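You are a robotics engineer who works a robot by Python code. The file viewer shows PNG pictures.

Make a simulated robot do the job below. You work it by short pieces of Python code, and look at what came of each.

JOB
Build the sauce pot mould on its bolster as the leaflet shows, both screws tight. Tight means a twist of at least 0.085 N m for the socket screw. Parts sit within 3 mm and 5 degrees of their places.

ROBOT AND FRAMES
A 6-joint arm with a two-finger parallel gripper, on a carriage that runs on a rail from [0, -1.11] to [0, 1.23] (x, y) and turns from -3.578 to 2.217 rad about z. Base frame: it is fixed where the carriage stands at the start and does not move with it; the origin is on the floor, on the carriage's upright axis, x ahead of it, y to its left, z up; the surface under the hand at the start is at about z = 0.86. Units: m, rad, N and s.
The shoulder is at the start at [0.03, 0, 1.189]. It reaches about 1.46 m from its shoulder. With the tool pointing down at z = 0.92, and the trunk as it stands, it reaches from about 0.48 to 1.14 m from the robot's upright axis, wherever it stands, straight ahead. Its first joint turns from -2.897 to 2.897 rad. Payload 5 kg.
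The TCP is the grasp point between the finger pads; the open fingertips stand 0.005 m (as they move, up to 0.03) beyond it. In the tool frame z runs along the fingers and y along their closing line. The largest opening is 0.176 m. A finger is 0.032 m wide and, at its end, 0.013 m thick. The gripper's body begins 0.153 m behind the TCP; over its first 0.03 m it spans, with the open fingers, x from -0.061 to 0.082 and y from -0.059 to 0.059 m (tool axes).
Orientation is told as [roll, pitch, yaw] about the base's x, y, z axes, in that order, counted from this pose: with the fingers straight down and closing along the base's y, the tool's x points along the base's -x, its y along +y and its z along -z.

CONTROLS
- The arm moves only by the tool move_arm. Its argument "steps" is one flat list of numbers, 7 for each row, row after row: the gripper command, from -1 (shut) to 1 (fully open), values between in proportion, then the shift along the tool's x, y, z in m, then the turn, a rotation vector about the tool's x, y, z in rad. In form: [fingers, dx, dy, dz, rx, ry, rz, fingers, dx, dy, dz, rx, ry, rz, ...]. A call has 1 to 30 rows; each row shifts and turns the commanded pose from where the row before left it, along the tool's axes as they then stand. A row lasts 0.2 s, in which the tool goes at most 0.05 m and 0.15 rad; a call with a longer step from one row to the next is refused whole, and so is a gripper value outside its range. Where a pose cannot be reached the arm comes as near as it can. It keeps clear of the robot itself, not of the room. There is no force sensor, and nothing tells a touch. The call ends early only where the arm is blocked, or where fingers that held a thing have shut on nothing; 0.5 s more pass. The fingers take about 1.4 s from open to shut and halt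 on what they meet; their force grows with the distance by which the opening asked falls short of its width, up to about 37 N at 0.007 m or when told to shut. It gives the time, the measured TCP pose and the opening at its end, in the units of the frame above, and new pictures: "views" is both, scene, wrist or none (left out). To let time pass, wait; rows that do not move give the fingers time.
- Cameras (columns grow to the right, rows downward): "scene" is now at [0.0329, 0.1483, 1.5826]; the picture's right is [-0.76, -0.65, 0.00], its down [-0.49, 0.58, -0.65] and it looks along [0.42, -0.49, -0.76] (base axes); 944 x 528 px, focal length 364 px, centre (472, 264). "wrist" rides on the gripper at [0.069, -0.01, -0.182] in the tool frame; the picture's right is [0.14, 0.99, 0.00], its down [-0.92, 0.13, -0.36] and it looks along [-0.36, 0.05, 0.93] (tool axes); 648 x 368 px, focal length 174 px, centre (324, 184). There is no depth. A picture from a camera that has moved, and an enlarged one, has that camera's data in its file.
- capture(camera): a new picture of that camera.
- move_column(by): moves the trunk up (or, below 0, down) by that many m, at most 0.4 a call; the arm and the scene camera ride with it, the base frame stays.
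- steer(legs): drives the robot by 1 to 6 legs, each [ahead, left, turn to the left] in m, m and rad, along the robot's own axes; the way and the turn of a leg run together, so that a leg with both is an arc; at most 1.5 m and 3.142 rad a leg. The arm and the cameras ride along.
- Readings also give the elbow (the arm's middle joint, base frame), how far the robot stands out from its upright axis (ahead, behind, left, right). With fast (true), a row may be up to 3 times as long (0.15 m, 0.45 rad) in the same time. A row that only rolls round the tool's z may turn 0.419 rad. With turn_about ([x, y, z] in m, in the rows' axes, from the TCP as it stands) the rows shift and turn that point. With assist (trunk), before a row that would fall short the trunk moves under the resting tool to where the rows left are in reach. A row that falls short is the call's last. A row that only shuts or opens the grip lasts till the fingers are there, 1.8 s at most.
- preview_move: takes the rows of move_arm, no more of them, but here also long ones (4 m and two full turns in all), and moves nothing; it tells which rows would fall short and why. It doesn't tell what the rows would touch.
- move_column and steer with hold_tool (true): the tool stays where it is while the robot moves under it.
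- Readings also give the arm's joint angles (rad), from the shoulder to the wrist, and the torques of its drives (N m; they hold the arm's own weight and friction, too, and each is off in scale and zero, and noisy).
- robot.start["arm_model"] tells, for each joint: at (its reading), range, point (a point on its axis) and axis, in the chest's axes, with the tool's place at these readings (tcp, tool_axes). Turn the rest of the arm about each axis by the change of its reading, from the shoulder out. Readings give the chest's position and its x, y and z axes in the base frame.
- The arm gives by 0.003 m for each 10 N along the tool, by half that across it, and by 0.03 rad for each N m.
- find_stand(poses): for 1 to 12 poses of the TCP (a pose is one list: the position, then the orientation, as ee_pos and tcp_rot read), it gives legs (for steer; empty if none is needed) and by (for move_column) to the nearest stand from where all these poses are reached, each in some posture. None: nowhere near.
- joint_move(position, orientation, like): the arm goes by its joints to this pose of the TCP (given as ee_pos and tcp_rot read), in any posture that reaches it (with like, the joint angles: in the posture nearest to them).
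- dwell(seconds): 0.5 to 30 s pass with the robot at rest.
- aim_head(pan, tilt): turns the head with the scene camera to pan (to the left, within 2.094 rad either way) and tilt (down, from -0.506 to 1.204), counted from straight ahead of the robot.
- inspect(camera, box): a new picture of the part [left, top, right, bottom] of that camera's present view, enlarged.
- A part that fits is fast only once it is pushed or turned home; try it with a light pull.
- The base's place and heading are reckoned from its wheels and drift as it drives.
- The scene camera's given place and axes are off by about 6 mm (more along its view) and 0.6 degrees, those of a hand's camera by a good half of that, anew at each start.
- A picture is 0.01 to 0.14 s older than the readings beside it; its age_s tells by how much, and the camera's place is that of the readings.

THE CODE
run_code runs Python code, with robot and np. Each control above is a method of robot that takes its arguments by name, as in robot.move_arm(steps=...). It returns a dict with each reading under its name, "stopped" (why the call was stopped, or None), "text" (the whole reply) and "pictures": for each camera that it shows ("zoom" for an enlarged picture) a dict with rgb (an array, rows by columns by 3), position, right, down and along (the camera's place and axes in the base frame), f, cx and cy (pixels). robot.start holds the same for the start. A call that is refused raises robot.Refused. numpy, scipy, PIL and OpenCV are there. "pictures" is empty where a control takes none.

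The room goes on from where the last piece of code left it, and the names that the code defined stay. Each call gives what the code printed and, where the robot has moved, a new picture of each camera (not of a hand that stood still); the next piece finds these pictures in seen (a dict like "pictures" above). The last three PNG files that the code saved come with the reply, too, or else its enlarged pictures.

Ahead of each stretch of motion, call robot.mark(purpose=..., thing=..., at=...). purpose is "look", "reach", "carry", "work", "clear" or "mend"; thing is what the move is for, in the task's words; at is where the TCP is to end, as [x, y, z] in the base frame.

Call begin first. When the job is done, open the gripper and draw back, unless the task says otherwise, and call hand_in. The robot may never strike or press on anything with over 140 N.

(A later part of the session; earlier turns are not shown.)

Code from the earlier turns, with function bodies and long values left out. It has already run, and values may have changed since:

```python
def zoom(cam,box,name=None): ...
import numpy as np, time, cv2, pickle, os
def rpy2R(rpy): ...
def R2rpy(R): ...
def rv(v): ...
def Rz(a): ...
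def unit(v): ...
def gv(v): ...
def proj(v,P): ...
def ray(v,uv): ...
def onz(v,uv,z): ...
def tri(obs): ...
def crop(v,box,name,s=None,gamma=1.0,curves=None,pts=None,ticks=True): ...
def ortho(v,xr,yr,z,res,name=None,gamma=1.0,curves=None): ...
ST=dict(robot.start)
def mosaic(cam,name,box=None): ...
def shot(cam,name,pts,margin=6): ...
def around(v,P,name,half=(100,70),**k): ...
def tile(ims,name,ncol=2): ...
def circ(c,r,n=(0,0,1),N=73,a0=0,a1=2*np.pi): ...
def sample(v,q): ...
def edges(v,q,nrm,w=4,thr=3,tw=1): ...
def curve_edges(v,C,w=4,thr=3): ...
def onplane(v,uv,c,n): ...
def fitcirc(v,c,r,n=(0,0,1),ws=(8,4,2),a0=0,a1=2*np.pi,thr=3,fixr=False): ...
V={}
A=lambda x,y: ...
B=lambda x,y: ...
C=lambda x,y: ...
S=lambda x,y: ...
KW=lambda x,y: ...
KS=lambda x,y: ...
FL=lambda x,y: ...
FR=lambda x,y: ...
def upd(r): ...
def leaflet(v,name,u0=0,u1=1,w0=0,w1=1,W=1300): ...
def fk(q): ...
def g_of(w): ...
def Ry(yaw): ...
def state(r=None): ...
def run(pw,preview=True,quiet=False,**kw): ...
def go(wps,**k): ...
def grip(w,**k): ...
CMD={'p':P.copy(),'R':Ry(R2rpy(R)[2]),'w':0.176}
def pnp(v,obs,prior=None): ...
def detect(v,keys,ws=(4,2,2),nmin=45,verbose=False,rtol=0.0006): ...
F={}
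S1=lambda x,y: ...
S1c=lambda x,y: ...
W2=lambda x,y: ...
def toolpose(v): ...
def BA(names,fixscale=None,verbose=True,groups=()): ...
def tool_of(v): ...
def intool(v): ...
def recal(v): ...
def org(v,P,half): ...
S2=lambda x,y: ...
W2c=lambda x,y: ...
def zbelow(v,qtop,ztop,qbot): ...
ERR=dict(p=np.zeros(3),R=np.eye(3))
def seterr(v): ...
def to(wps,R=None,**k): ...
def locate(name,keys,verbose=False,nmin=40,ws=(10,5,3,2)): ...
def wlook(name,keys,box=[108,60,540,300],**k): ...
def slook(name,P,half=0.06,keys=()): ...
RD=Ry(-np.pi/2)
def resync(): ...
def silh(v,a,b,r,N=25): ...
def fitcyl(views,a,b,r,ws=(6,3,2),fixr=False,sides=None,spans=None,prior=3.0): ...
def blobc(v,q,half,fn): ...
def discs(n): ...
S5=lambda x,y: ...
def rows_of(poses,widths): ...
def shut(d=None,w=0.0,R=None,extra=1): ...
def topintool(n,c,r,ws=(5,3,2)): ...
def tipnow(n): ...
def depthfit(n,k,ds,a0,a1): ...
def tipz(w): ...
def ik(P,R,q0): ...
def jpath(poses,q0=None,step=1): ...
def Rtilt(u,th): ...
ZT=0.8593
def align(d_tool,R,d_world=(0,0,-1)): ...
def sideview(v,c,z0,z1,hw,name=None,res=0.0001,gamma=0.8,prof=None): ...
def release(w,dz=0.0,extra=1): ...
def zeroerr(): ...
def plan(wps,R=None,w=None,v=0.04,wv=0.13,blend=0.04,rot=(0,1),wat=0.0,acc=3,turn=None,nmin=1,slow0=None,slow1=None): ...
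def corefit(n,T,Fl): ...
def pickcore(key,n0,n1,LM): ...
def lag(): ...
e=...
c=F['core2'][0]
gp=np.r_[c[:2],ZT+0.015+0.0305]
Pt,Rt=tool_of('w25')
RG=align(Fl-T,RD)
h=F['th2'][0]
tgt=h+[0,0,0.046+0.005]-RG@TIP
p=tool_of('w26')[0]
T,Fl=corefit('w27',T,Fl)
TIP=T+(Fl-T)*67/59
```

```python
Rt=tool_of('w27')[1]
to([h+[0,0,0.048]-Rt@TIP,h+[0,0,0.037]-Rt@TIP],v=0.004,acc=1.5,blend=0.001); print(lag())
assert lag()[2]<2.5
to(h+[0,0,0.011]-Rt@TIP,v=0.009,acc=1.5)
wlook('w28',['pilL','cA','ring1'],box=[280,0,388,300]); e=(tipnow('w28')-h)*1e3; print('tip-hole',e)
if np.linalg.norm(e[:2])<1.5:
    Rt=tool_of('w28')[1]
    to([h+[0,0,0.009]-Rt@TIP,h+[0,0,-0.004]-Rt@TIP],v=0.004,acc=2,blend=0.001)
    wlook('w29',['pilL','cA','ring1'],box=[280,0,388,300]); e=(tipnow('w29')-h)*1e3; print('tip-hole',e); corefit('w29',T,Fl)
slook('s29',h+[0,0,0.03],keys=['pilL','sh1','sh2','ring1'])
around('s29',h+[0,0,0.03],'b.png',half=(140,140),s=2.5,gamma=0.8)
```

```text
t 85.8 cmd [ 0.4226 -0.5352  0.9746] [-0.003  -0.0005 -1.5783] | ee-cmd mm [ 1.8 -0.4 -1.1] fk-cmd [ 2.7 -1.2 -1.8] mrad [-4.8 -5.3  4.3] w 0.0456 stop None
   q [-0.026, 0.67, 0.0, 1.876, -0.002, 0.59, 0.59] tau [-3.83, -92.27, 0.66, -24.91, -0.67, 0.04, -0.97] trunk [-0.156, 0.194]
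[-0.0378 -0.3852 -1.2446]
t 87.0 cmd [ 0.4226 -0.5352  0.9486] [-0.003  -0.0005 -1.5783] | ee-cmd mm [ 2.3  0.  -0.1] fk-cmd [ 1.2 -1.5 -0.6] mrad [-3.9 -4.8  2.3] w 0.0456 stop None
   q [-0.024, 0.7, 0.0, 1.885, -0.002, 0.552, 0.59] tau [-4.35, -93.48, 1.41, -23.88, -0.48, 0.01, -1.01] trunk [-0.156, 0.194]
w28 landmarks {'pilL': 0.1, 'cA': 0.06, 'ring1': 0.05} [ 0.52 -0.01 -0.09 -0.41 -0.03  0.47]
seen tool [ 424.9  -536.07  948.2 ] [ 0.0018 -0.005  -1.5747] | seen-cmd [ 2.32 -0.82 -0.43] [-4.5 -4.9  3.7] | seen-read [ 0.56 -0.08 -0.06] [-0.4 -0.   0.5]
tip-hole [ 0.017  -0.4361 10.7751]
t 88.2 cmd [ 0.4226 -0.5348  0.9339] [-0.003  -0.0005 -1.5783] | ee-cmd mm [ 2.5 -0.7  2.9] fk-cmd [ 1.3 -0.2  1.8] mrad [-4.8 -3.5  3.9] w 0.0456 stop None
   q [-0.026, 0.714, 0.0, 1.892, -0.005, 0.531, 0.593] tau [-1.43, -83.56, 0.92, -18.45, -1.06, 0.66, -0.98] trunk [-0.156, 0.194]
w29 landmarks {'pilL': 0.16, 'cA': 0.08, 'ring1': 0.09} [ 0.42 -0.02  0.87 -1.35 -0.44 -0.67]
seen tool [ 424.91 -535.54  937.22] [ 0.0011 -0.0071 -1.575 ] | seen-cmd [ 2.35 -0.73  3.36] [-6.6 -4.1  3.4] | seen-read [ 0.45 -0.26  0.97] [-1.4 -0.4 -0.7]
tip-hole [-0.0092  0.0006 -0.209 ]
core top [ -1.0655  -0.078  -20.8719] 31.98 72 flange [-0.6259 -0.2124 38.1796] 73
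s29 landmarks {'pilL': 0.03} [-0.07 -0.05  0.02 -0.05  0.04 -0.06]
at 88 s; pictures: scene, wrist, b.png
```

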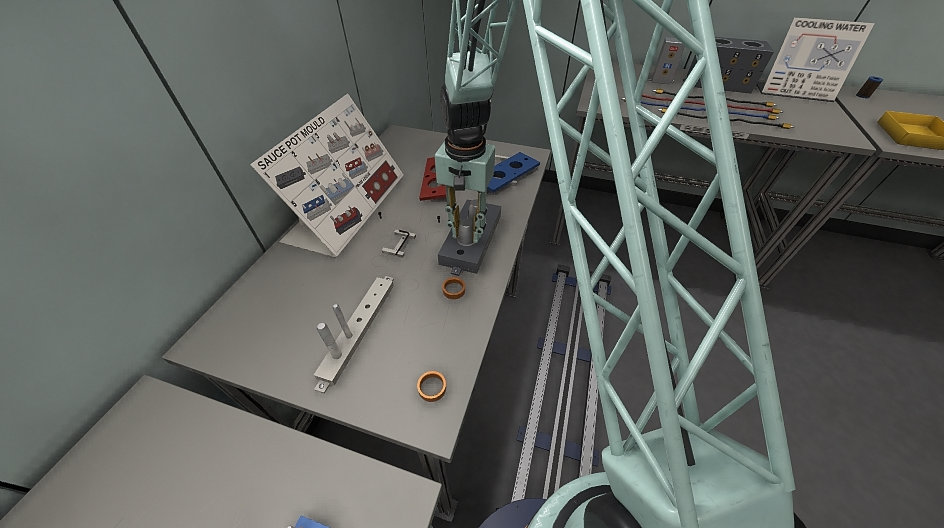

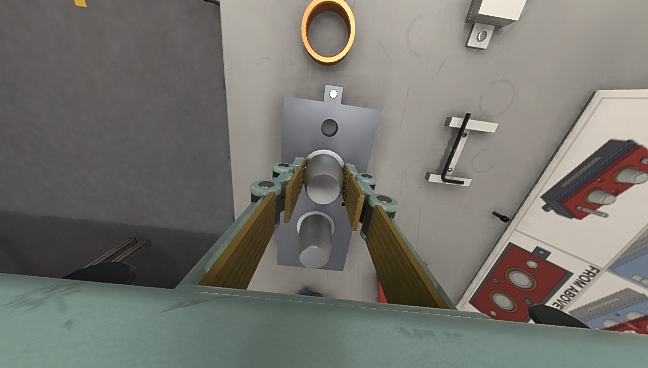

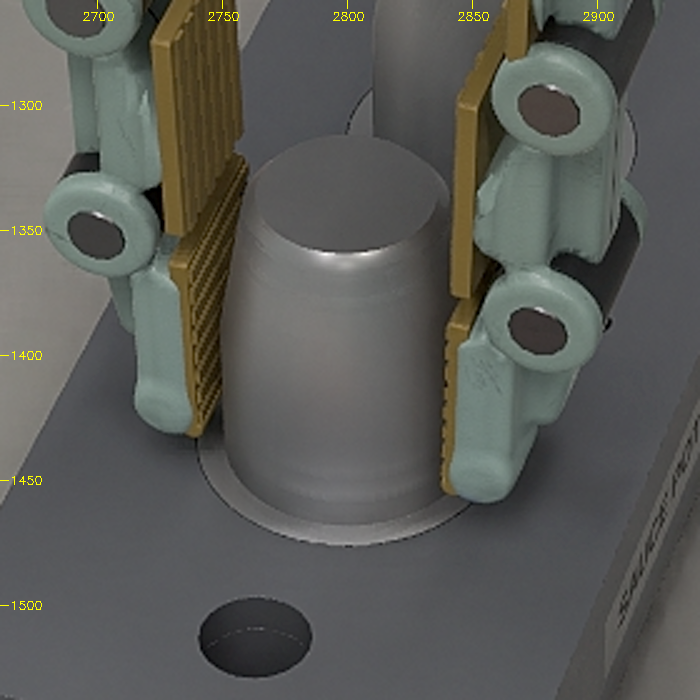

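```python
p=tool_of('w29')[0]
robot.mark(purpose='clear',thing='second core',at=[p[0],p[1],1.03])
release(0.066,dz=0.003)
F['cB']=[F['th2'][0]+[0,0,0.0671],0.016]
c=F['pS'][0]; gp=np.r_[c[:2],c[2]-0.045+0.0285]
robot.mark(purpose='reach',thing='thin guide pillar',at=gp.tolist())
def zeroerr():
    ERR['p']=np.array([0.0005,-0.0002,0.0004]); ERR['R']=rv([-0.003,-0.004,0.005])
zeroerr()
to([[p[0],p[1],1.08],[gp[0],gp[1],1.09],gp],R=RD,w=0.036,wat=0.25,v=0.04,blend=[0.08,0.05],acc=5)
RK=['rh1','rh2','ring1','ring2','pS','pL','cB','cA']
wlook('w30',RK,box=[108,0,432,300])
Pt,Rt=tool_of('w30'); print('pillar in tool',Rt.T@(c-[0,0,0.03]-Pt)*1e3)
crop('w30',[1700,700,2200,1300],'a.png',s=1,gamma=0.8)
```

```text
t 89.2 cmd [ 0.4226 -0.5348  0.9369] [-0.003  -0.0005 -1.5783] | ee-cmd mm [ 1.6 -0.1 -0.7] fk-cmd [ 1.4 -1.6 -0.7] mrad [ 0.8 -2.9  2.6] w 0.0662 stop None
   q [-0.024, 0.716, 0.0, 1.885, 0.0, 0.541, 0.588] tau [-4.28, -86.03, 1.02, -20.72, -0.68, 0.22, -0.93] trunk [-0.156, 0.194]
t 93.8 cmd [ 0.5842 -0.1755  0.9754] [-0.004   0.003  -1.5758] | ee-cmd mm [-0.2  1.4 -1.1] fk-cmd [ 0.2  0.2 -0.4] mrad [-3.7 -7.7  0.3] w 0.0359 stop None
   q [-0.586, 0.56, 0.0, 2.145, 0.002, 0.433, 1.148] tau [-4.18, -73.17, 0.78, -19.25, -0.41, 0.11, -1.05] trunk [-0.156, 0.194]
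w30 landmarks {'rh1': 0.02, 'rh2': 0.02, 'ring2': 0.02, 'pS': 0.0, 'pL': 0.03} [ 0.09 -0.1   0.15 -0.1   0.56 -0.06]
seen tool [ 584.22 -174.85  974.81] [ 0.0032 -0.0006 -1.5754] | seen-cmd [-0.01  0.68 -0.59] [-3.6 -7.2  0.4] | seen-read [-0.01 -0.12  0.16] [-0.1  0.6 -0.1]
pillar in tool [-0.8704  0.4703 12.5082]
at 94 s; pictures: scene, wrist, a.png
```

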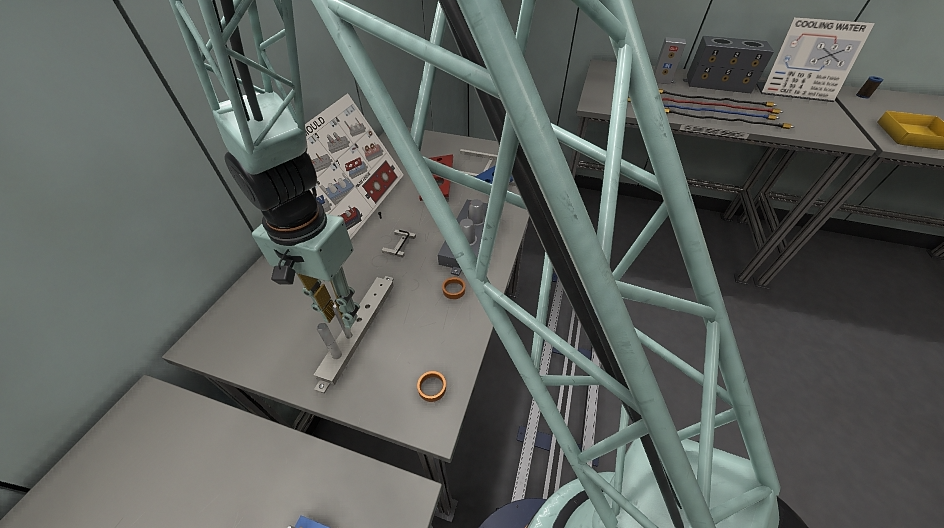

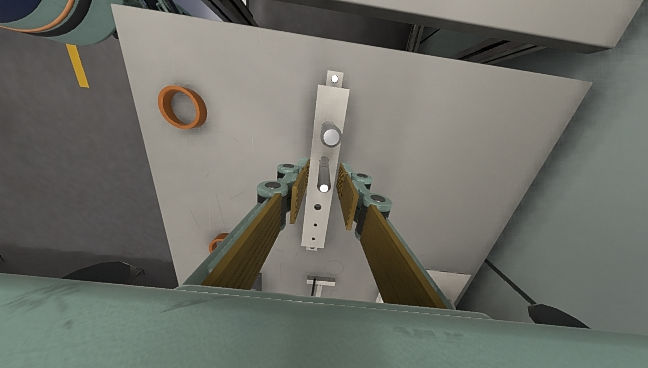

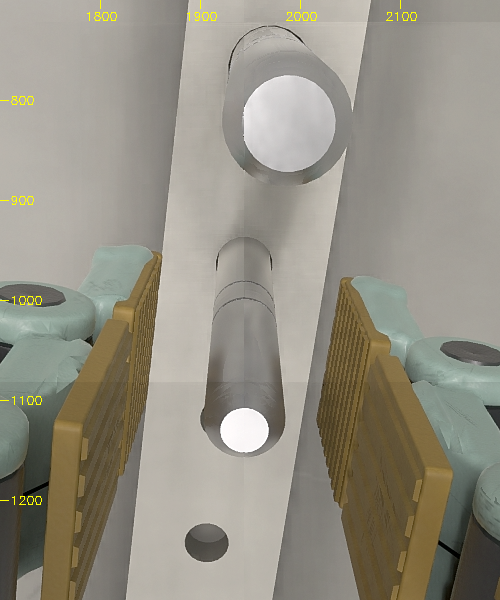

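```python
for k,y in (('rt1',-0.2607),('rt2',-0.2207)):
    cc,r,m,n,_=fitcirc('w30',[0.5847,y,0.8794],0.0063); F[k]=[cc,r]; print(k,cc,r,m,n)
c=F.pop('pS')[0]; RK=['rh1','rh2','rt1','rt2','ring1','ring2','pL']
shut([0.0004,-0.0003,0],extra=2)
wlook('w31',RK,box=[140,60,356,240])
Pt,Rt=tool_of('w31'); ct=topintool('w31',Rt.T@(c-Pt),0.004); DIR=Rt.T@[0,0,-1]
assert 0.011<ST['width']<0.016
h=F['pilS'][0]
robot.mark(purpose='carry',thing='thin guide pillar',at=[h[0],h[1],0.977])
go(CMD['p']+[0,0,0.022],v=0.005,acc=2)
wlook('w32',RK,box=[140,60,356,240]); ct=topintool('w32',ct,0.004)
Pt,Rt=tool_of('w32'); A_=Pt+Rt@ct; B_=A_+Rt@DIR*0.125
slook('s32',B_+[0,0,0.03],keys=['rh1','rh2','rt1','rt2','pL'])
around('s32',B_+[0,0,0.02],'b.png',half=(100,100),s=4.5,gamma=0.8,curves=silh('s32',A_,B_,0.007)+[circ(B_,0.0055)])
crop('w32',[1820,850,2080,1200],'a.png',s=2.5,gamma=0.8)
```

```text
rt1 [ 0.5847 -0.2607  0.8794] 0.0064935991600063424 0.07832369070502629 73
rt2 [ 0.5855 -0.2206  0.8794] 0.007197054979238211 0.3464701334696881 25
t 95.1 cmd [ 0.5846 -0.1758  0.9754] [-0.004   0.003  -1.5758] | ee-cmd mm [-0.1 -0.6 -0.8] fk-cmd [ 0.3 -0.4  0.1] mrad [-3.7 -7.7  0.3] w 0.0138 stop None
   q [-0.585, 0.56, 0.0, 2.143, 0.002, 0.435, 1.147] tau [-4.11, -73.41, 1.03, -18.41, -0.54, 0.05, -1.02] trunk [-0.156, 0.194]
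w31 landmarks {'rh1': 0.05, 'rh2': 0.02, 'rt1': 0.02, 'ring2': 0.02, 'pL': 0.02} [-0.05  0.48  0.17 -0.01  0.45 -0.13]
seen tool [ 584.58 -175.86  975.22] [ 0.0033 -0.0005 -1.5755] | seen-cmd [-0.04 -0.03 -0.19] [-3.5 -7.3  0.3] | seen-read [-0.14  0.47  0.17] [-0.   0.4 -0.1]
top in tool [  0.1   -0.19 -17.09] d 8.05 0.08 73 px [1940.82 1123.5 ]
t 96.8 cmd [ 0.5846 -0.1758  0.9974] [-0.004   0.003  -1.5758] | ee-cmd mm [ 1.2  1.3 -1. ] fk-cmd [ 0.5  0.2 -1.3] mrad [-3.3 -6.8  1.3] w 0.0138 stop None
   q [-0.586, 0.531, 0.0, 2.133, 0.002, 0.475, 1.147] tau [-4.19, -72.12, 0.75, -19.49, -0.41, 0.1, -1.02] trunk [-0.156, 0.194]
w32 landmarks {'rh1': 0.03, 'rh2': 0.02, 'rt1': 0.02, 'ring2': 0.02, 'pL': 0.0} [-0.52 -0.34  0.37 -0.37  0.21 -0.7 ]
seen tool [ 584.86 -175.48  996.63] [ 0.0029 -0.0005 -1.5754] | seen-cmd [ 0.24  0.35 -0.78] [-3.6 -6.9  0.4] | seen-read [-0.61 -0.41  0.39] [-0.4  0.2 -0.7]
top in tool [  0.1   -0.19 -17.09] d 8.049 0.07 73 px [1940.82 1123.5 ]
s32 landmarks {'rh1': 0.15, 'rh2': 0.11, 'rt1': 0.09, 'rt2': 1.68, 'pL': 0.19} [ 0.01 -0.04 -0.04 -0.01 -0.08 -0.03]
at 97 s; pictures: scene, wrist, b.png, a.png
```

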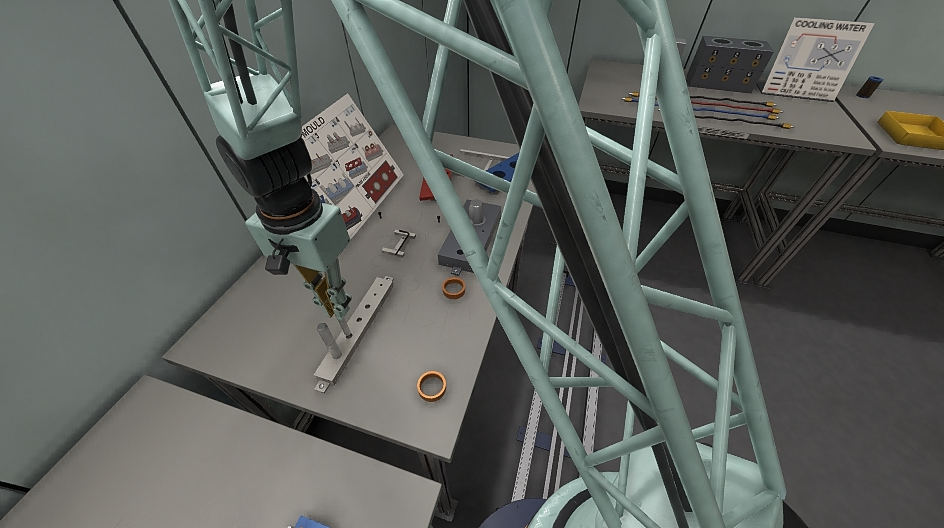

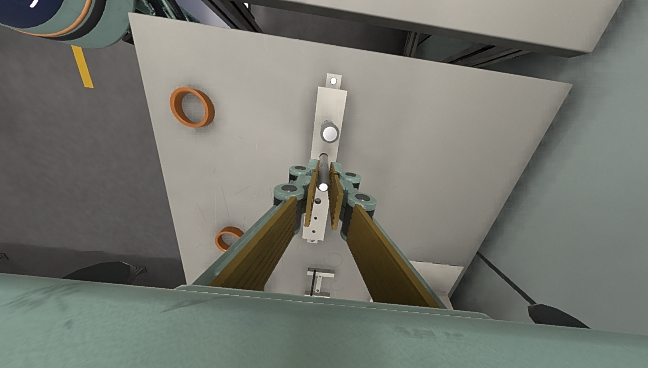

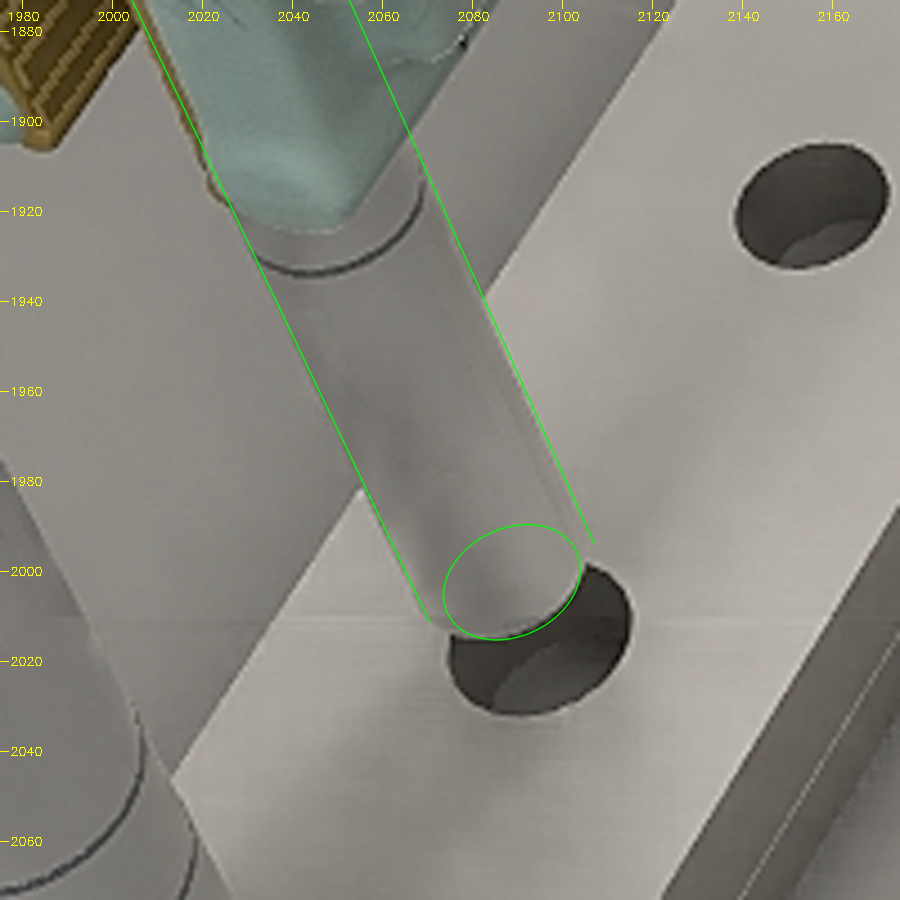

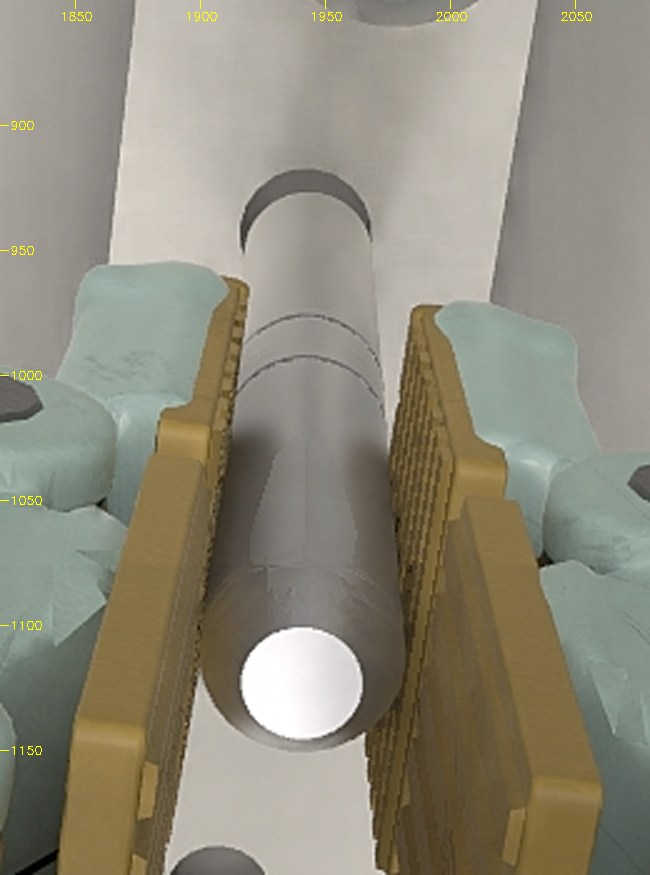

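```python
F['rt2']=[np.array([0.5847,-0.2207,0.8794]),0.0065]
def arcfit(n,c,r,a=0.9,ws=(3,2,2)):
    vt=intool(n); c2,r2,m,k,_=fitcirc(vt,c,r,a0=-a,a1=a,ws=ws,fixr=True); print('arc',np.round(c2*1e3,2),round(m,2),k); return c2
print((ct+DIR*0.122)*1e3); cb=arcfit('w32',ct+DIR*0.122,0.007)
DIR=unit(cb-ct); TIP=ct+DIR*0.125; RG=align(DIR,RD)
tgt=h+[0,0,0.006]-RG@TIP; p=tool_of('w32')[0]
to([[p[0],p[1],1.09],[tgt[0],tgt[1],1.095],tgt],R=RG,blend=[0.085,0.03],v=0.03,acc=5)
wlook('w33',['pilL','cA','cB','sh1','sh2'],box=[216,0,432,300])
ct=topintool('w33',ct,0.004); cb=arcfit('w33',cb,0.007); DIR=unit(cb-ct); TIP=ct+DIR*0.125
Pt,Rt=tool_of('w33'); print('tip-hole',(tipnow('w33')-h)*1e3,'dir',Rt@DIR)
slook('s33',h+[0,0,0.05],keys=['pilL','sh1','sh2','cA','cB'])
crop('w33',[1780,700,2120,1200],'a.png',s=2,gamma=0.8)
around('s33',h+[0,0,0.05],'b.png',half=(120,120),s=3.5,gamma=0.8,curves=silh('s33',Pt+Rt@ct,Pt+Rt@TIP,0.007))
```

```text
[  0.1663  -0.5986 104.9102]
arc [  0.31  -0.17 104.91] 0.06 73
t 102.4 cmd [ 0.4246 -0.679   1.014 ] [-0.0071  0.0019 -1.5712] | ee-cmd mm [ 2.3  0.7 -0.8] fk-cmd [ 2.1 -0.3 -0.9] mrad [-0.8 -8.3  4.2] w 0.0138 stop None
   q [0.065, 0.768, 0.0, 1.529, 0.002, 0.845, 0.489] tau [-4.59, -99.51, 0.96, -26.63, -0.62, 0.11, -0.85] trunk [-0.156, 0.194]
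w33 landmarks {'pilL': 0.45, 'cA': 0.53, 'cB': 0.97, 'sh1': 0.29, 'sh2': 0.16} [ 0.97 -0.97 -0.77  1.72  1.75 -0.36]
seen tool [ 427.44 -679.47 1012.25] [-0.0003  0.003  -1.5671] | seen-cmd [ 2.82 -0.51 -1.76] [ 1.2 -6.8  4.1] | seen-read [ 0.64 -0.67 -0.9 ] [ 1.7  1.8 -0.4]
top in tool [  0.06  -0.19 -17.09] d 8.023 0.15 59 px [1940.8  1123.76]
arc [  0.28  -0.23 104.91] 0.11 73
tip-hole [ 2.5101 -0.3782  5.0275] dir [-0.0006  0.0049 -1.    ]
s33 landmarks {'sh1': 0.22, 'cA': 0.16, 'cB': 0.38} [ 0.07 -0.    0.04  0.01 -0.03  0.01]
at 102 s; pictures: scene, wrist, a.png, b.png
```

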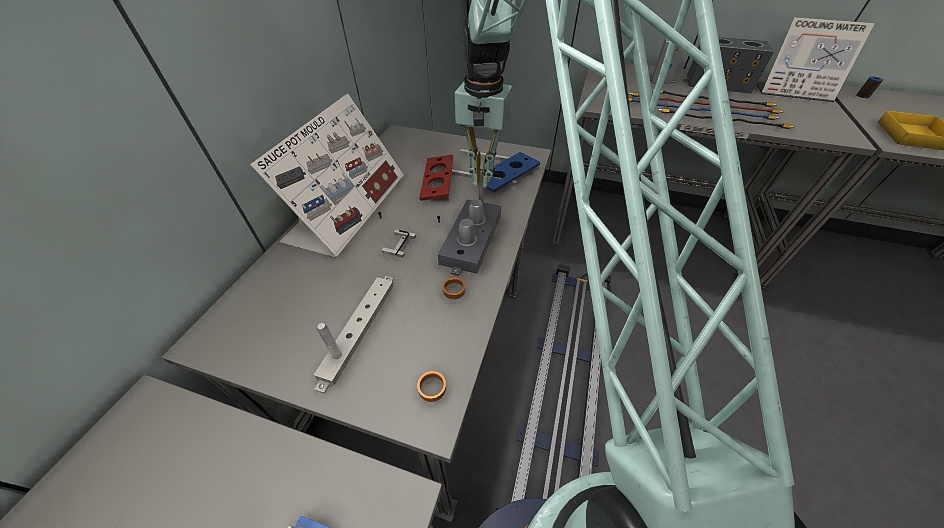

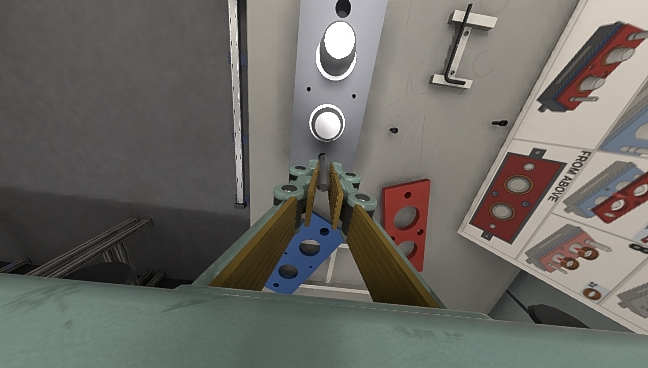

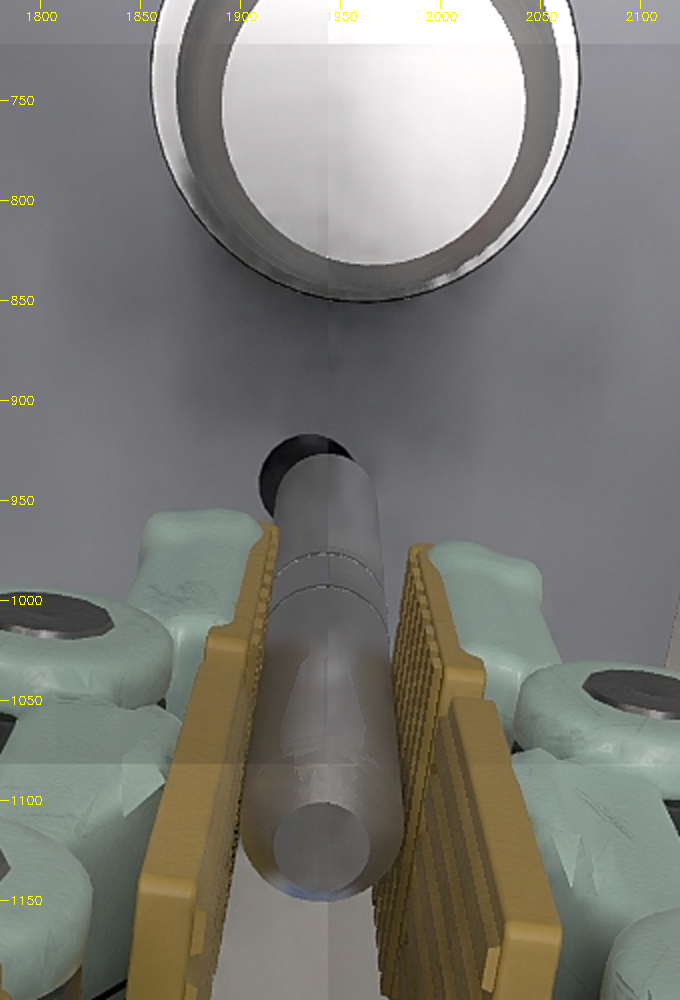

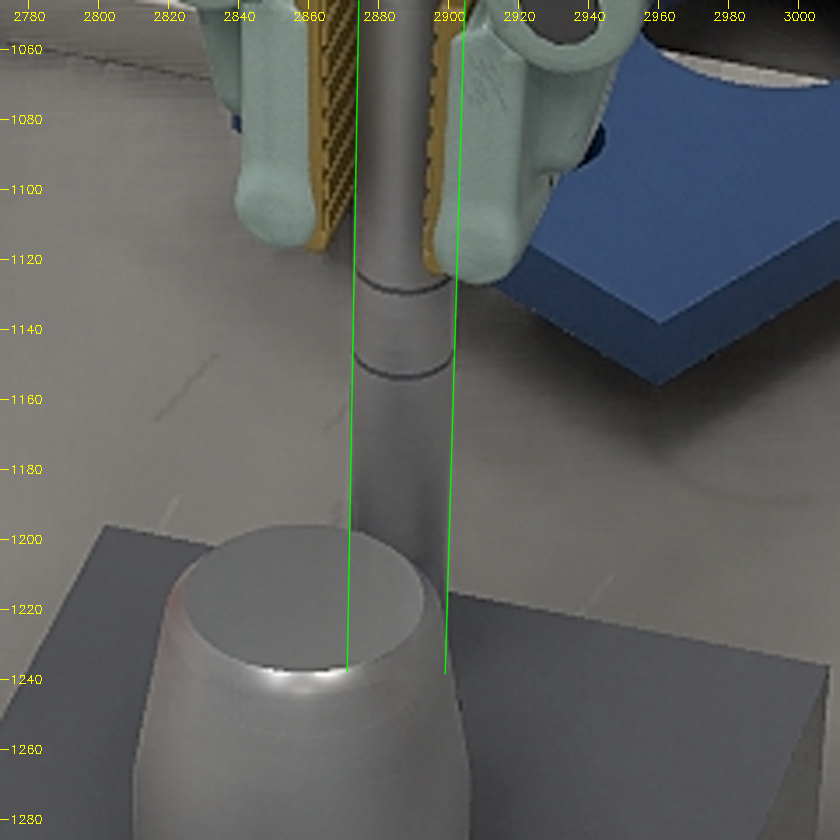

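```python
W0a=lambda x,y:(x/0.9,y/0.9)
bl={'bL':(W0a(602,497),S1c(624,314),0.0105),'bS':(W0a(40,145),S1c(946,131),0.0075),'bB':(W0a(459,405),S1c(718,262),0.0235),'bA':(W0a(207,248),S1c(862,179),0.0235),'bs1':(W0a(350,247),S1c(853,254),0.0035),'bs2':(W0a(324,411),S1c(731,187),0.0035)}
for k,(qa,qb,r) in bl.items():
    P,e=tri([('w0',qa),('s1',qb)])
    for it in range(2):
        ob=[];rs=[]
        for n in ('w0','w1','s1','s5','w14'):
            try: c,r2,m,cnt,_=fitcirc(n,P,r,ws=(7,3,2) if r>0.01 else (3,2,2))
            except Exception: continue
            if cnt>50: ob.append((n,proj(n,c))); rs.append(r2)
        P,e=tri(ob); r=np.median(rs)
    F[k]=[P,r]; print(k,P*1e3,np.round(np.array(e)*1e3,2),np.round(np.array(rs)*2e3,2))
recal(V['w33']); locate('w33',['pilL','sh1','sh2','bL','bS','bB','bA','bs1','bs2'],ws=(4,3,2)); seterr('w33')
recal(V['s33'])
for k in ('cA','cB'):
    P,e=tri([(n,proj(n,fitcirc(n,F[k][0],0.016,ws=(3,2))[0])) for n in ('w33','s33')]); print(k,(P-F[k][0])*1e3,e); F[k][0]=P
Pt,Rt=tool_of('w33'); print('tip-hole',(tipnow('w33')-h)*1e3,'dir',Rt@DIR)
print(fitcirc('w33',h,0.0071,a0=1.3,a1=3.4,fixr=True,ws=(3,2))[0]-h)
crop('w33',[1780,700,2120,1200],'a.png',s=0.5)
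```

```text
bL [ 450.7842 -839.552   885.2881] [0.01 0.   0.01 0.01 0.02] [20.81 20.79 20.64 20.63 20.76]
bS [  356.3403 -1011.3613   885.2126] [0.04 0.01 0.02 0.03] [14.87 14.86 14.67 14.62]
bB [ 424.7603 -886.8007  885.2995] [0.02 0.01 0.04 0.03 0.04] [46.94 46.95 46.79 46.79 46.82]
bA [ 382.3686 -963.9196  885.277 ] [0.03 0.01 0.02 0.01] [46.96 46.93 46.75 46.73]
bs1 [ 373.8048 -908.9933  885.3016] [0.02 0.   0.02 0.02] [6.94 6.93 6.69 6.67]
bs2 [ 433.348  -941.7812  885.2855] [0.03 0.01 0.04 0.04 0.04] [6.9  6.89 6.6  6.57 6.78]
w33 landmarks {'pilL': 0.03, 'sh1': 0.11, 'sh2': 0.05, 'bL': 0.02, 'bS': 0.05, 'bB': 0.09, 'bA': 0.07, 'bs1': 0.05, 'bs2': 0.04} [ 0.41 -0.33 -0.16 -0.77 -0.1  -0.03]
seen tool [ 427.23 -679.27 1013.04] [ 0.0015  0.0006 -1.5668] | seen-cmd [ 2.61 -0.31 -0.97] [-1.3 -8.6  4.5] | seen-read [ 0.43 -0.47 -0.11] [-0.8 -0.1 -0. ]
cA [-0.0593 -0.0666  0.0045] [8.128755540790473e-06, 8.128755540696456e-06]
cB [-0.288   0.2613  0.0615] [4.959837184986389e-06, 4.9598371850263555e-06]
tip-hole [ 2.5022 -0.4487  5.8157] dir [ 0.0012  0.0024 -1.    ]
[-0.  0.  0.]
at 102 s; pictures: a.png
```

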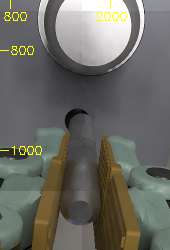

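```python
PK=['pilL','sh1','sh2','cA','cB','bL','bS','bB','bA','bs1','bs2']
def pilcheck(n,keys,box=[270,0,378,300]):
    global ct,TIP
    wlook(n,keys,box=box); c=topintool(n,ct,RTOP); Pt,Rt=tool_of(n); e=(tipnow(n)-h)*1e3; print('tip-hole',e,'dir',Rt@DIR*1e3,'top-axis',(Pt+Rt@c-h)*1e3); return e,Rt
RTOP=0.004
RG=align(DIR,RD)
to(h+[0,0,0.001]-RG@TIP,R=align(DIR,Rt),v=0.003,acc=1)
e,Rt=pilcheck('w34',PK)
if np.linalg.norm(e[:2])<1.2:
    to([h+[0,0,0.0003]-Rt@TIP,h+[0,0,-0.010]-Rt@TIP],v=0.003,acc=2,blend=0.0005)
    e,Rt=pilcheck('w35',PK)
crop(list(V)[-1],[1780,800,2120,1200],'a.png',s=1.5)
```

```text
t 103.4 cmd [ 0.4222 -0.6783  1.0092] [-0.0083 -0.0005 -1.5712] | ee-cmd mm [ 2.9  0.9 -0.3] fk-cmd [ 2.8  0.2 -1.3] mrad [ 0.7 -9.9  3.1] w 0.0138 stop None
   q [0.066, 0.77, 0.0, 1.538, 0.002, 0.833, 0.489] tau [-4.4, -98.78, 1.15, -27.31, -0.66, 0.19, -0.88] trunk [-0.156, 0.194]
w34 landmarks {'pilL': 0.02, 'sh1': 0.04, 'sh2': 0.04, 'cA': 0.01, 'cB': 0.01, 'bL': 0.01, 'bS': 0.08, 'bB': 0.1, 'bA': 0.03, 'bs1': 0.07, 'bs2': 0.01} [ 0.18  0.25 -0.02 -0.41  0.05  0.63]
seen tool [ 425.28 -677.54 1008.42] [ 0.0017  0.0003 -1.5668] | seen-cmd [ 3.04  0.71 -0.76] [  0.8 -10.    4.4] | seen-read [0.21 0.18 0.  ] [-0.4  0.1  0.6]
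top in tool [  0.06  -0.19 -17.09] d 8.017 0.11 59 px [1940.79 1123.74]
tip-hole [0.5722 1.2491 1.2017] dir [   1.3849    2.1371 -999.9968] top-axis [  0.398    0.9853 126.2013]
at 103 s; pictures: scene, wrist, a.png
```

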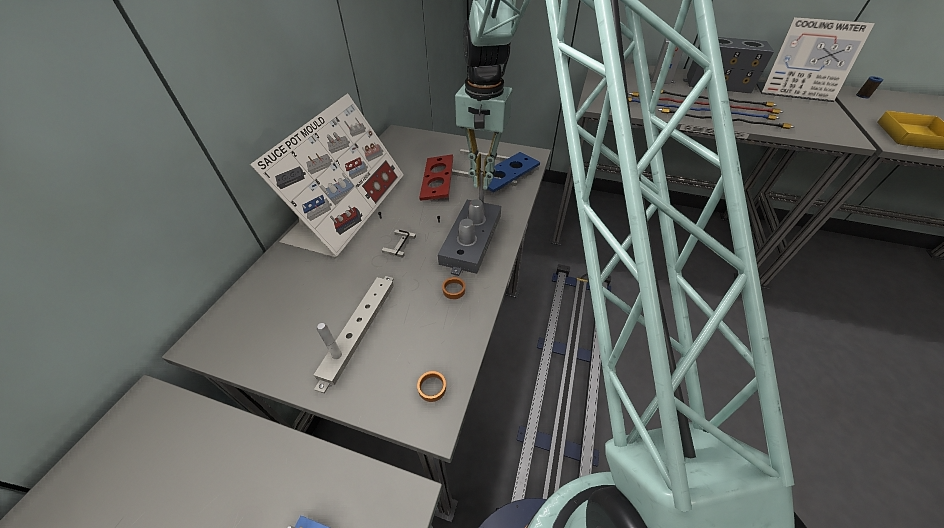

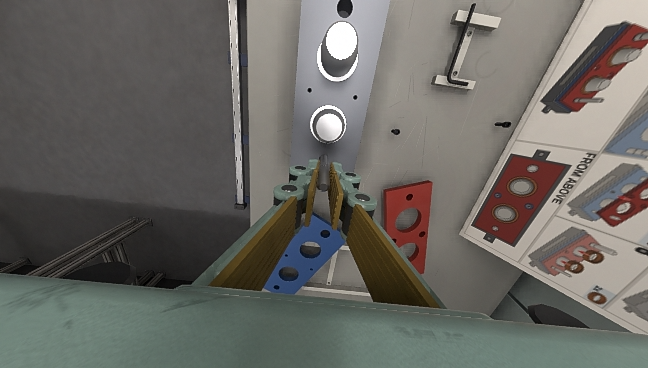

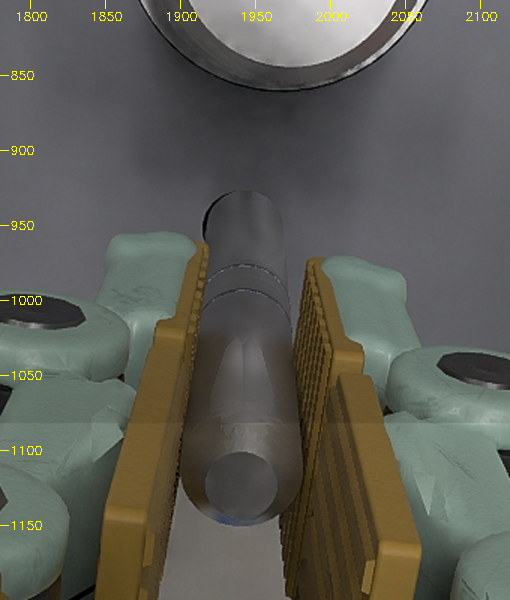

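```python
to([h+[0,0,0.0005]-Rt@TIP,h+[0,0,-0.010]-Rt@TIP],v=0.003,acc=2,blend=0.0005)
e,Rt=pilcheck('w35',PK)
crop(list(V)[-1],[1780,800,2120,1200],'a.png',s=1)
```

```text
t 104.9 cmd [ 0.4217 -0.6795  0.998 ] [-0.0083 -0.0005 -1.5712] | ee-cmd mm [2.  1.2 0.6] fk-cmd [ 2.1 -0.9 -0.8] mrad [-0.  -8.6  4.5] w 0.0138 stop None
   q [0.068, 0.782, 0.0, 1.539, 0.0, 0.82, 0.487] tau [-2.24, -96.85, 0.57, -25.63, -1.66, 0.02, -0.82] trunk [-0.156, 0.194]
w35 landmarks {'sh1': 0.04, 'sh2': 0.07, 'cA': 0.05, 'cB': 0.03, 'bL': 0.04, 'bS': 0.08, 'bB': 0.09, 'bA': 0.06, 'bs1': 0.02, 'bs2': 0.04} [ 0.57  0.06  0.21 -0.58  0.64  0.  ]
seen tool [ 424.2  -679.4   998.14] [-0.0004 -0.0004 -1.5665] | seen-cmd [2.53 0.1  0.15] [ 0.2 -7.9  4.7] | seen-read [ 0.46 -0.04  0.24] [-0.6  0.6  0. ]
top in tool [ -0.36  -0.46 -17.09] d 8.007 0.17 57 px [1938.83 1125.87]
tip-hole [-0.7365 -0.6771 -9.0834] dir [  -0.7137    1.4692 -999.9987] top-axis [ -0.9196  -1.2824 115.9167]
at 105 s; pictures: scene, wrist, a.png
```

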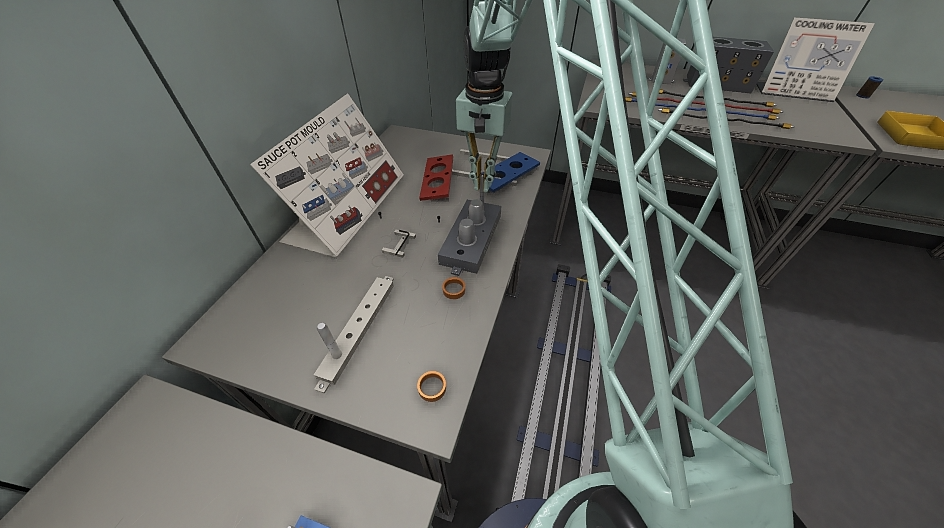

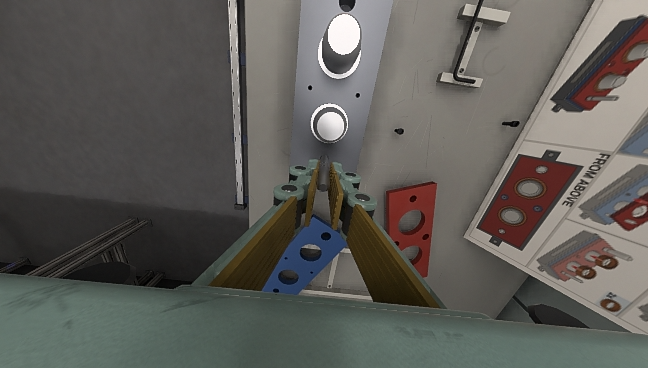

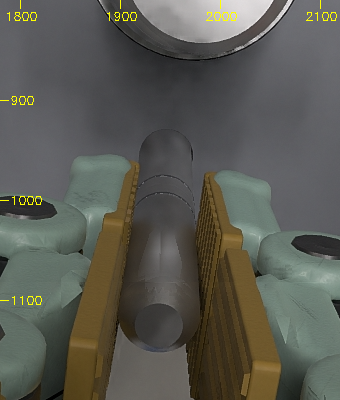

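```python
robot.mark(purpose='work',thing='thin guide pillar',at=(h+[0,0,-0.030]-Rt@TIP).tolist())
p=CMD['p']+[0.0005,0.0007,0]
go([p+[0,0,-0.003],p+[0,0,-0.026]],v=0.004,acc=2,blend=0.001)
e,Rt=pilcheck('w36',PK)
slook('s36',h+[0,0,0.07],keys=['pilL','sh1','sh2','cA','cB','bL'])
crop('w36',[1780,800,2120,1200],'a.png',s=1)
around('s36',h+[0,0,0.07],'b.png',half=(100,100),s=3.5,gamma=0.8,curves=[circ(h+[0,0,0.095],0.004)])
```

```text
t 106.9 cmd [ 0.4222 -0.6788  0.972 ] [-0.0083 -0.0005 -1.5712] | ee-cmd mm [2.  0.3 4.9] fk-cmd [ 2.5 -1.2  4.5] mrad [ 0.7 -5.8  3.6] w 0.0138 stop None
   q [0.066, 0.803, 0.0, 1.546, -0.003, 0.794, 0.492] tau [-2.08, -83.88, 0.34, -21.35, -1.3, -0.23, -0.79] trunk [-0.156, 0.194]
w36 landmarks {'sh1': 0.06, 'sh2': 0.12, 'cA': 0.03, 'cB': 0.04, 'bL': 0.04, 'bB': 0.05, 'bA': 0.14, 'bs1': 0.02, 'bs2': 0.02} [ 0.33  0.3   0.59 -1.22  0.73 -0.03]
seen tool [ 424.65 -679.14  977.34] [-0.0031 -0.0008 -1.5672] | seen-cmd [ 2.48 -0.34  5.35] [-0.2 -5.2  4.1] | seen-read [0.2  0.09 0.67] [-1.2  0.7 -0. ]
top in tool [ -0.34  -0.44 -17.09] d 8.009 0.18 60 px [1939.01 1125.77]
tip-hole [ -0.5745  -0.4675 -29.8818] dir [  -3.3798    1.0474 -999.9938] top-axis [-0.3967 -0.9981 95.1185]
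s36 landmarks {'sh1': 0.04, 'cA': 0.09, 'cB': 0.04} [-0.05 -0.04  0.01 -0.02  0.02 -0.06]
at 107 s; pictures: scene, wrist, a.png, b.png
```

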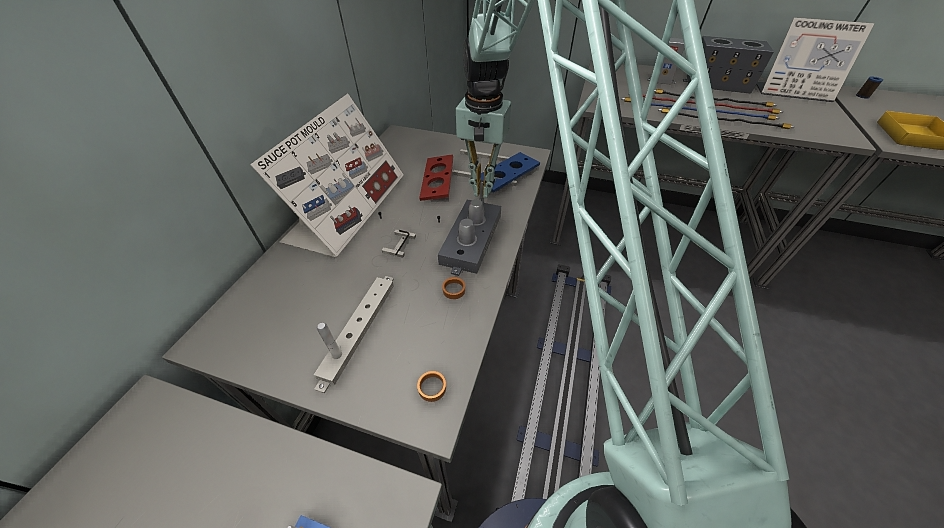

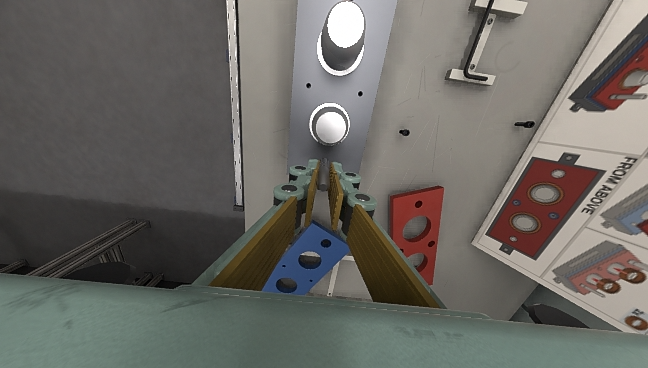

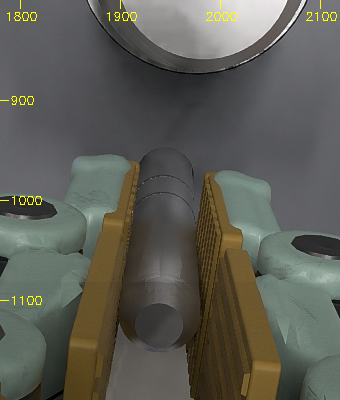

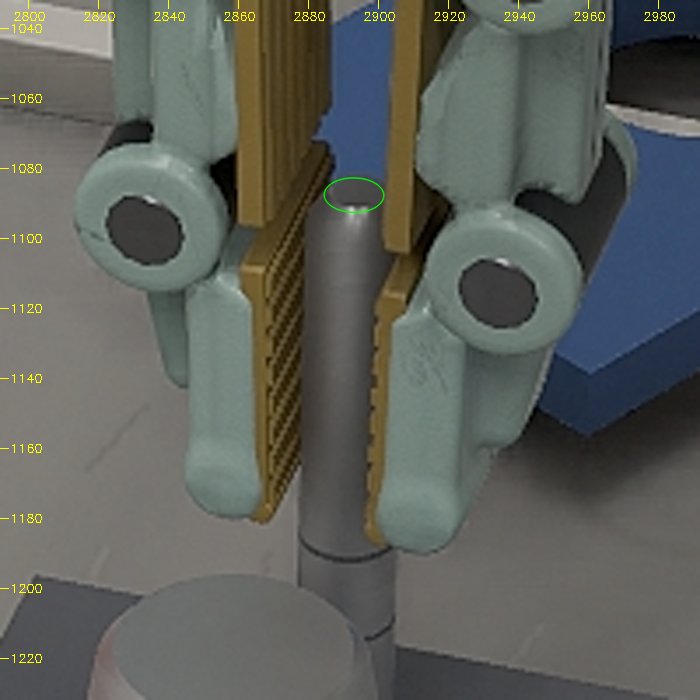

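```python
go(CMD['p']+[0,0.0003,0.0075],v=0.004,acc=1)
e,Rt=pilcheck('w37',PK)
crop('w37',[1780,800,2120,1200],'a.png',s=1)
```

```text
t 107.9 cmd [ 0.4222 -0.6785  0.9795] [-0.0083 -0.0005 -1.5712] | ee-cmd mm [ 3.2  0.2 -1.9] fk-cmd [ 1.8 -0.  -2. ] mrad [-3.6 -8.2  5.6] w 0.0138 stop None
   q [0.066, 0.798, 0.0, 1.555, -0.003, 0.785, 0.49] tau [-3.25, -99.12, 0.84, -25.34, -0.9, 0.71, -1.07] trunk [-0.156, 0.194]
w37 landmarks {'sh1': 0.11, 'sh2': 0.02, 'cA': 0.09, 'cB': 0.07, 'bL': 0.06, 'bB': 0.01, 'bA': 0.02, 'bs1': 0.08, 'bs2': 0.07} [-0.56 -0.22  1.19  0.56 -0.68 -1.24]
seen tool [ 424.14 -678.54  978.68] [ 0.0006 -0.0042 -1.5673] | seen-cmd [ 1.97 -0.04 -0.8 ] [-3.6 -8.9  4. ] | seen-read [-0.53 -0.13  1.15] [ 0.6 -0.7 -1.2]
top in tool [ -0.24  -0.53 -17.09] d 8.006 0.14 58 px [1938.51 1125.15]
tip-hole [ -0.6885  -0.2346 -28.5355] dir [   0.2979   -2.3454 -999.9972] top-axis [-1.0681 -0.2414 96.4652]
at 108 s; pictures: scene, wrist, a.png
```

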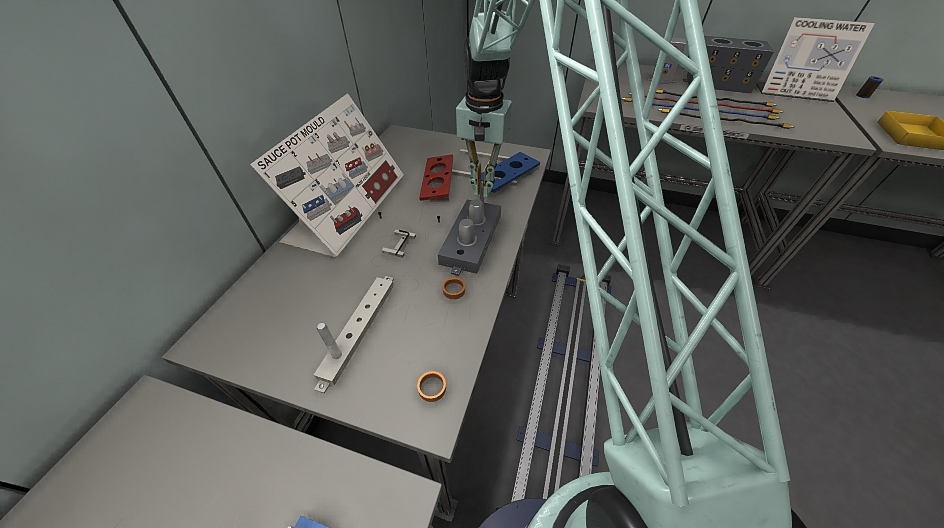

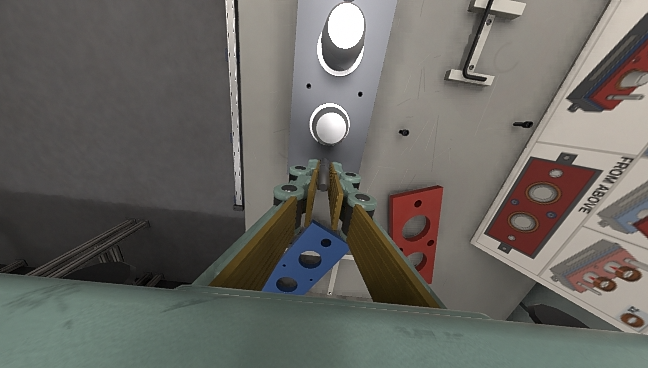

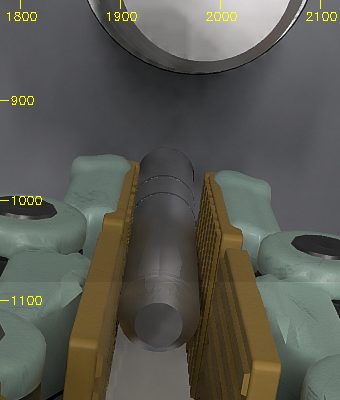

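```python
go(CMD['p']+[0.0005,0.0002,-0.013],v=0.004,acc=1.5)
e,Rt=pilcheck('w38',PK)
go(CMD['p']+[0,0,0.0135],v=0.005,acc=1.5)
e,Rt=pilcheck('w39',PK)
crop('w39',[1780,800,2120,1200],'a.png',s=1)
```

```text
t 109.2 cmd [ 0.4227 -0.6783  0.9665] [-0.0083 -0.0005 -1.5712] | ee-cmd mm [3.  0.3 8.6] fk-cmd [ 2.6 -1.9  8.5] mrad [-4.3 -6.9  4. ] w 0.0138 stop None
   q [0.065, 0.803, 0.0, 1.55, -0.005, 0.785, 0.494] tau [-4.37, -72.7, 0.71, -16.33, -0.72, -0.12, -0.93] trunk [-0.156, 0.194]
w38 landmarks {'sh1': 0.06, 'sh2': 0.03, 'cA': 0.09, 'cB': 0.07, 'bL': 0.03, 'bB': 0.04, 'bA': 0.05, 'bs1': 0.04, 'bs2': 0.07} [-0.55  0.01  0.88  0.92  0.28 -0.18]
seen tool [ 424.87 -678.92  975.86] [-0.0018 -0.0043 -1.5673] | seen-cmd [ 2.2  -0.62  9.37] [-3.7 -6.5  3.9] | seen-read [-0.61  0.17  0.82] [ 0.9  0.3 -0.2]
top in tool [ -0.96  -0.17 -17.09] d 8.071 0.19 60 px [1940.1  1129.34]
tip-hole [ -0.2175  -0.6218 -31.3635] dir [  -2.1286   -2.4572 -999.9947] top-axis [ 0.0722 -1.3281 93.6401]
t 110.4 cmd [ 0.4227 -0.6783  0.98  ] [-0.0083 -0.0005 -1.5712] | ee-cmd mm [ 0.5  0.4 -0.6] fk-cmd [ 1.9 -0.5 -0.8] mrad [ 0.1 -4.5  4. ] w 0.0138 stop None
   q [0.065, 0.799, 0.0, 1.548, -0.005, 0.796, 0.494] tau [-4.35, -99.09, 0.96, -26.15, -0.61, -0.04, -0.96] trunk [-0.156, 0.194]
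w39 landmarks {'sh1': 0.06, 'sh2': 0.05, 'cA': 0.03, 'cB': 0.04, 'bL': 0.02, 'bB': 0.05, 'bA': 0.04, 'bs1': 0.04, 'bs2': 0.04} [ 0.89 -0.12  0.68 -0.43 -0.37  0.33]
seen tool [ 424.84 -678.56  980.  ] [-0.0041 -0.0011 -1.5671] | seen-cmd [ 2.17 -0.25  0.01] [-0.5 -4.2  4.1] | seen-read [ 0.98 -0.19  0.72] [-0.4 -0.4  0.3]
top in tool [ -0.52  -0.25 -17.09] d 8.097 0.16 58 px [1939.96 1126.89]
tip-hole [ -0.4894   0.0898 -27.2218] dir [  -4.3624    0.757  -999.9902] top-axis [-0.0039 -0.5836 97.7778]
at 110 s; pictures: scene, wrist, a.png
```

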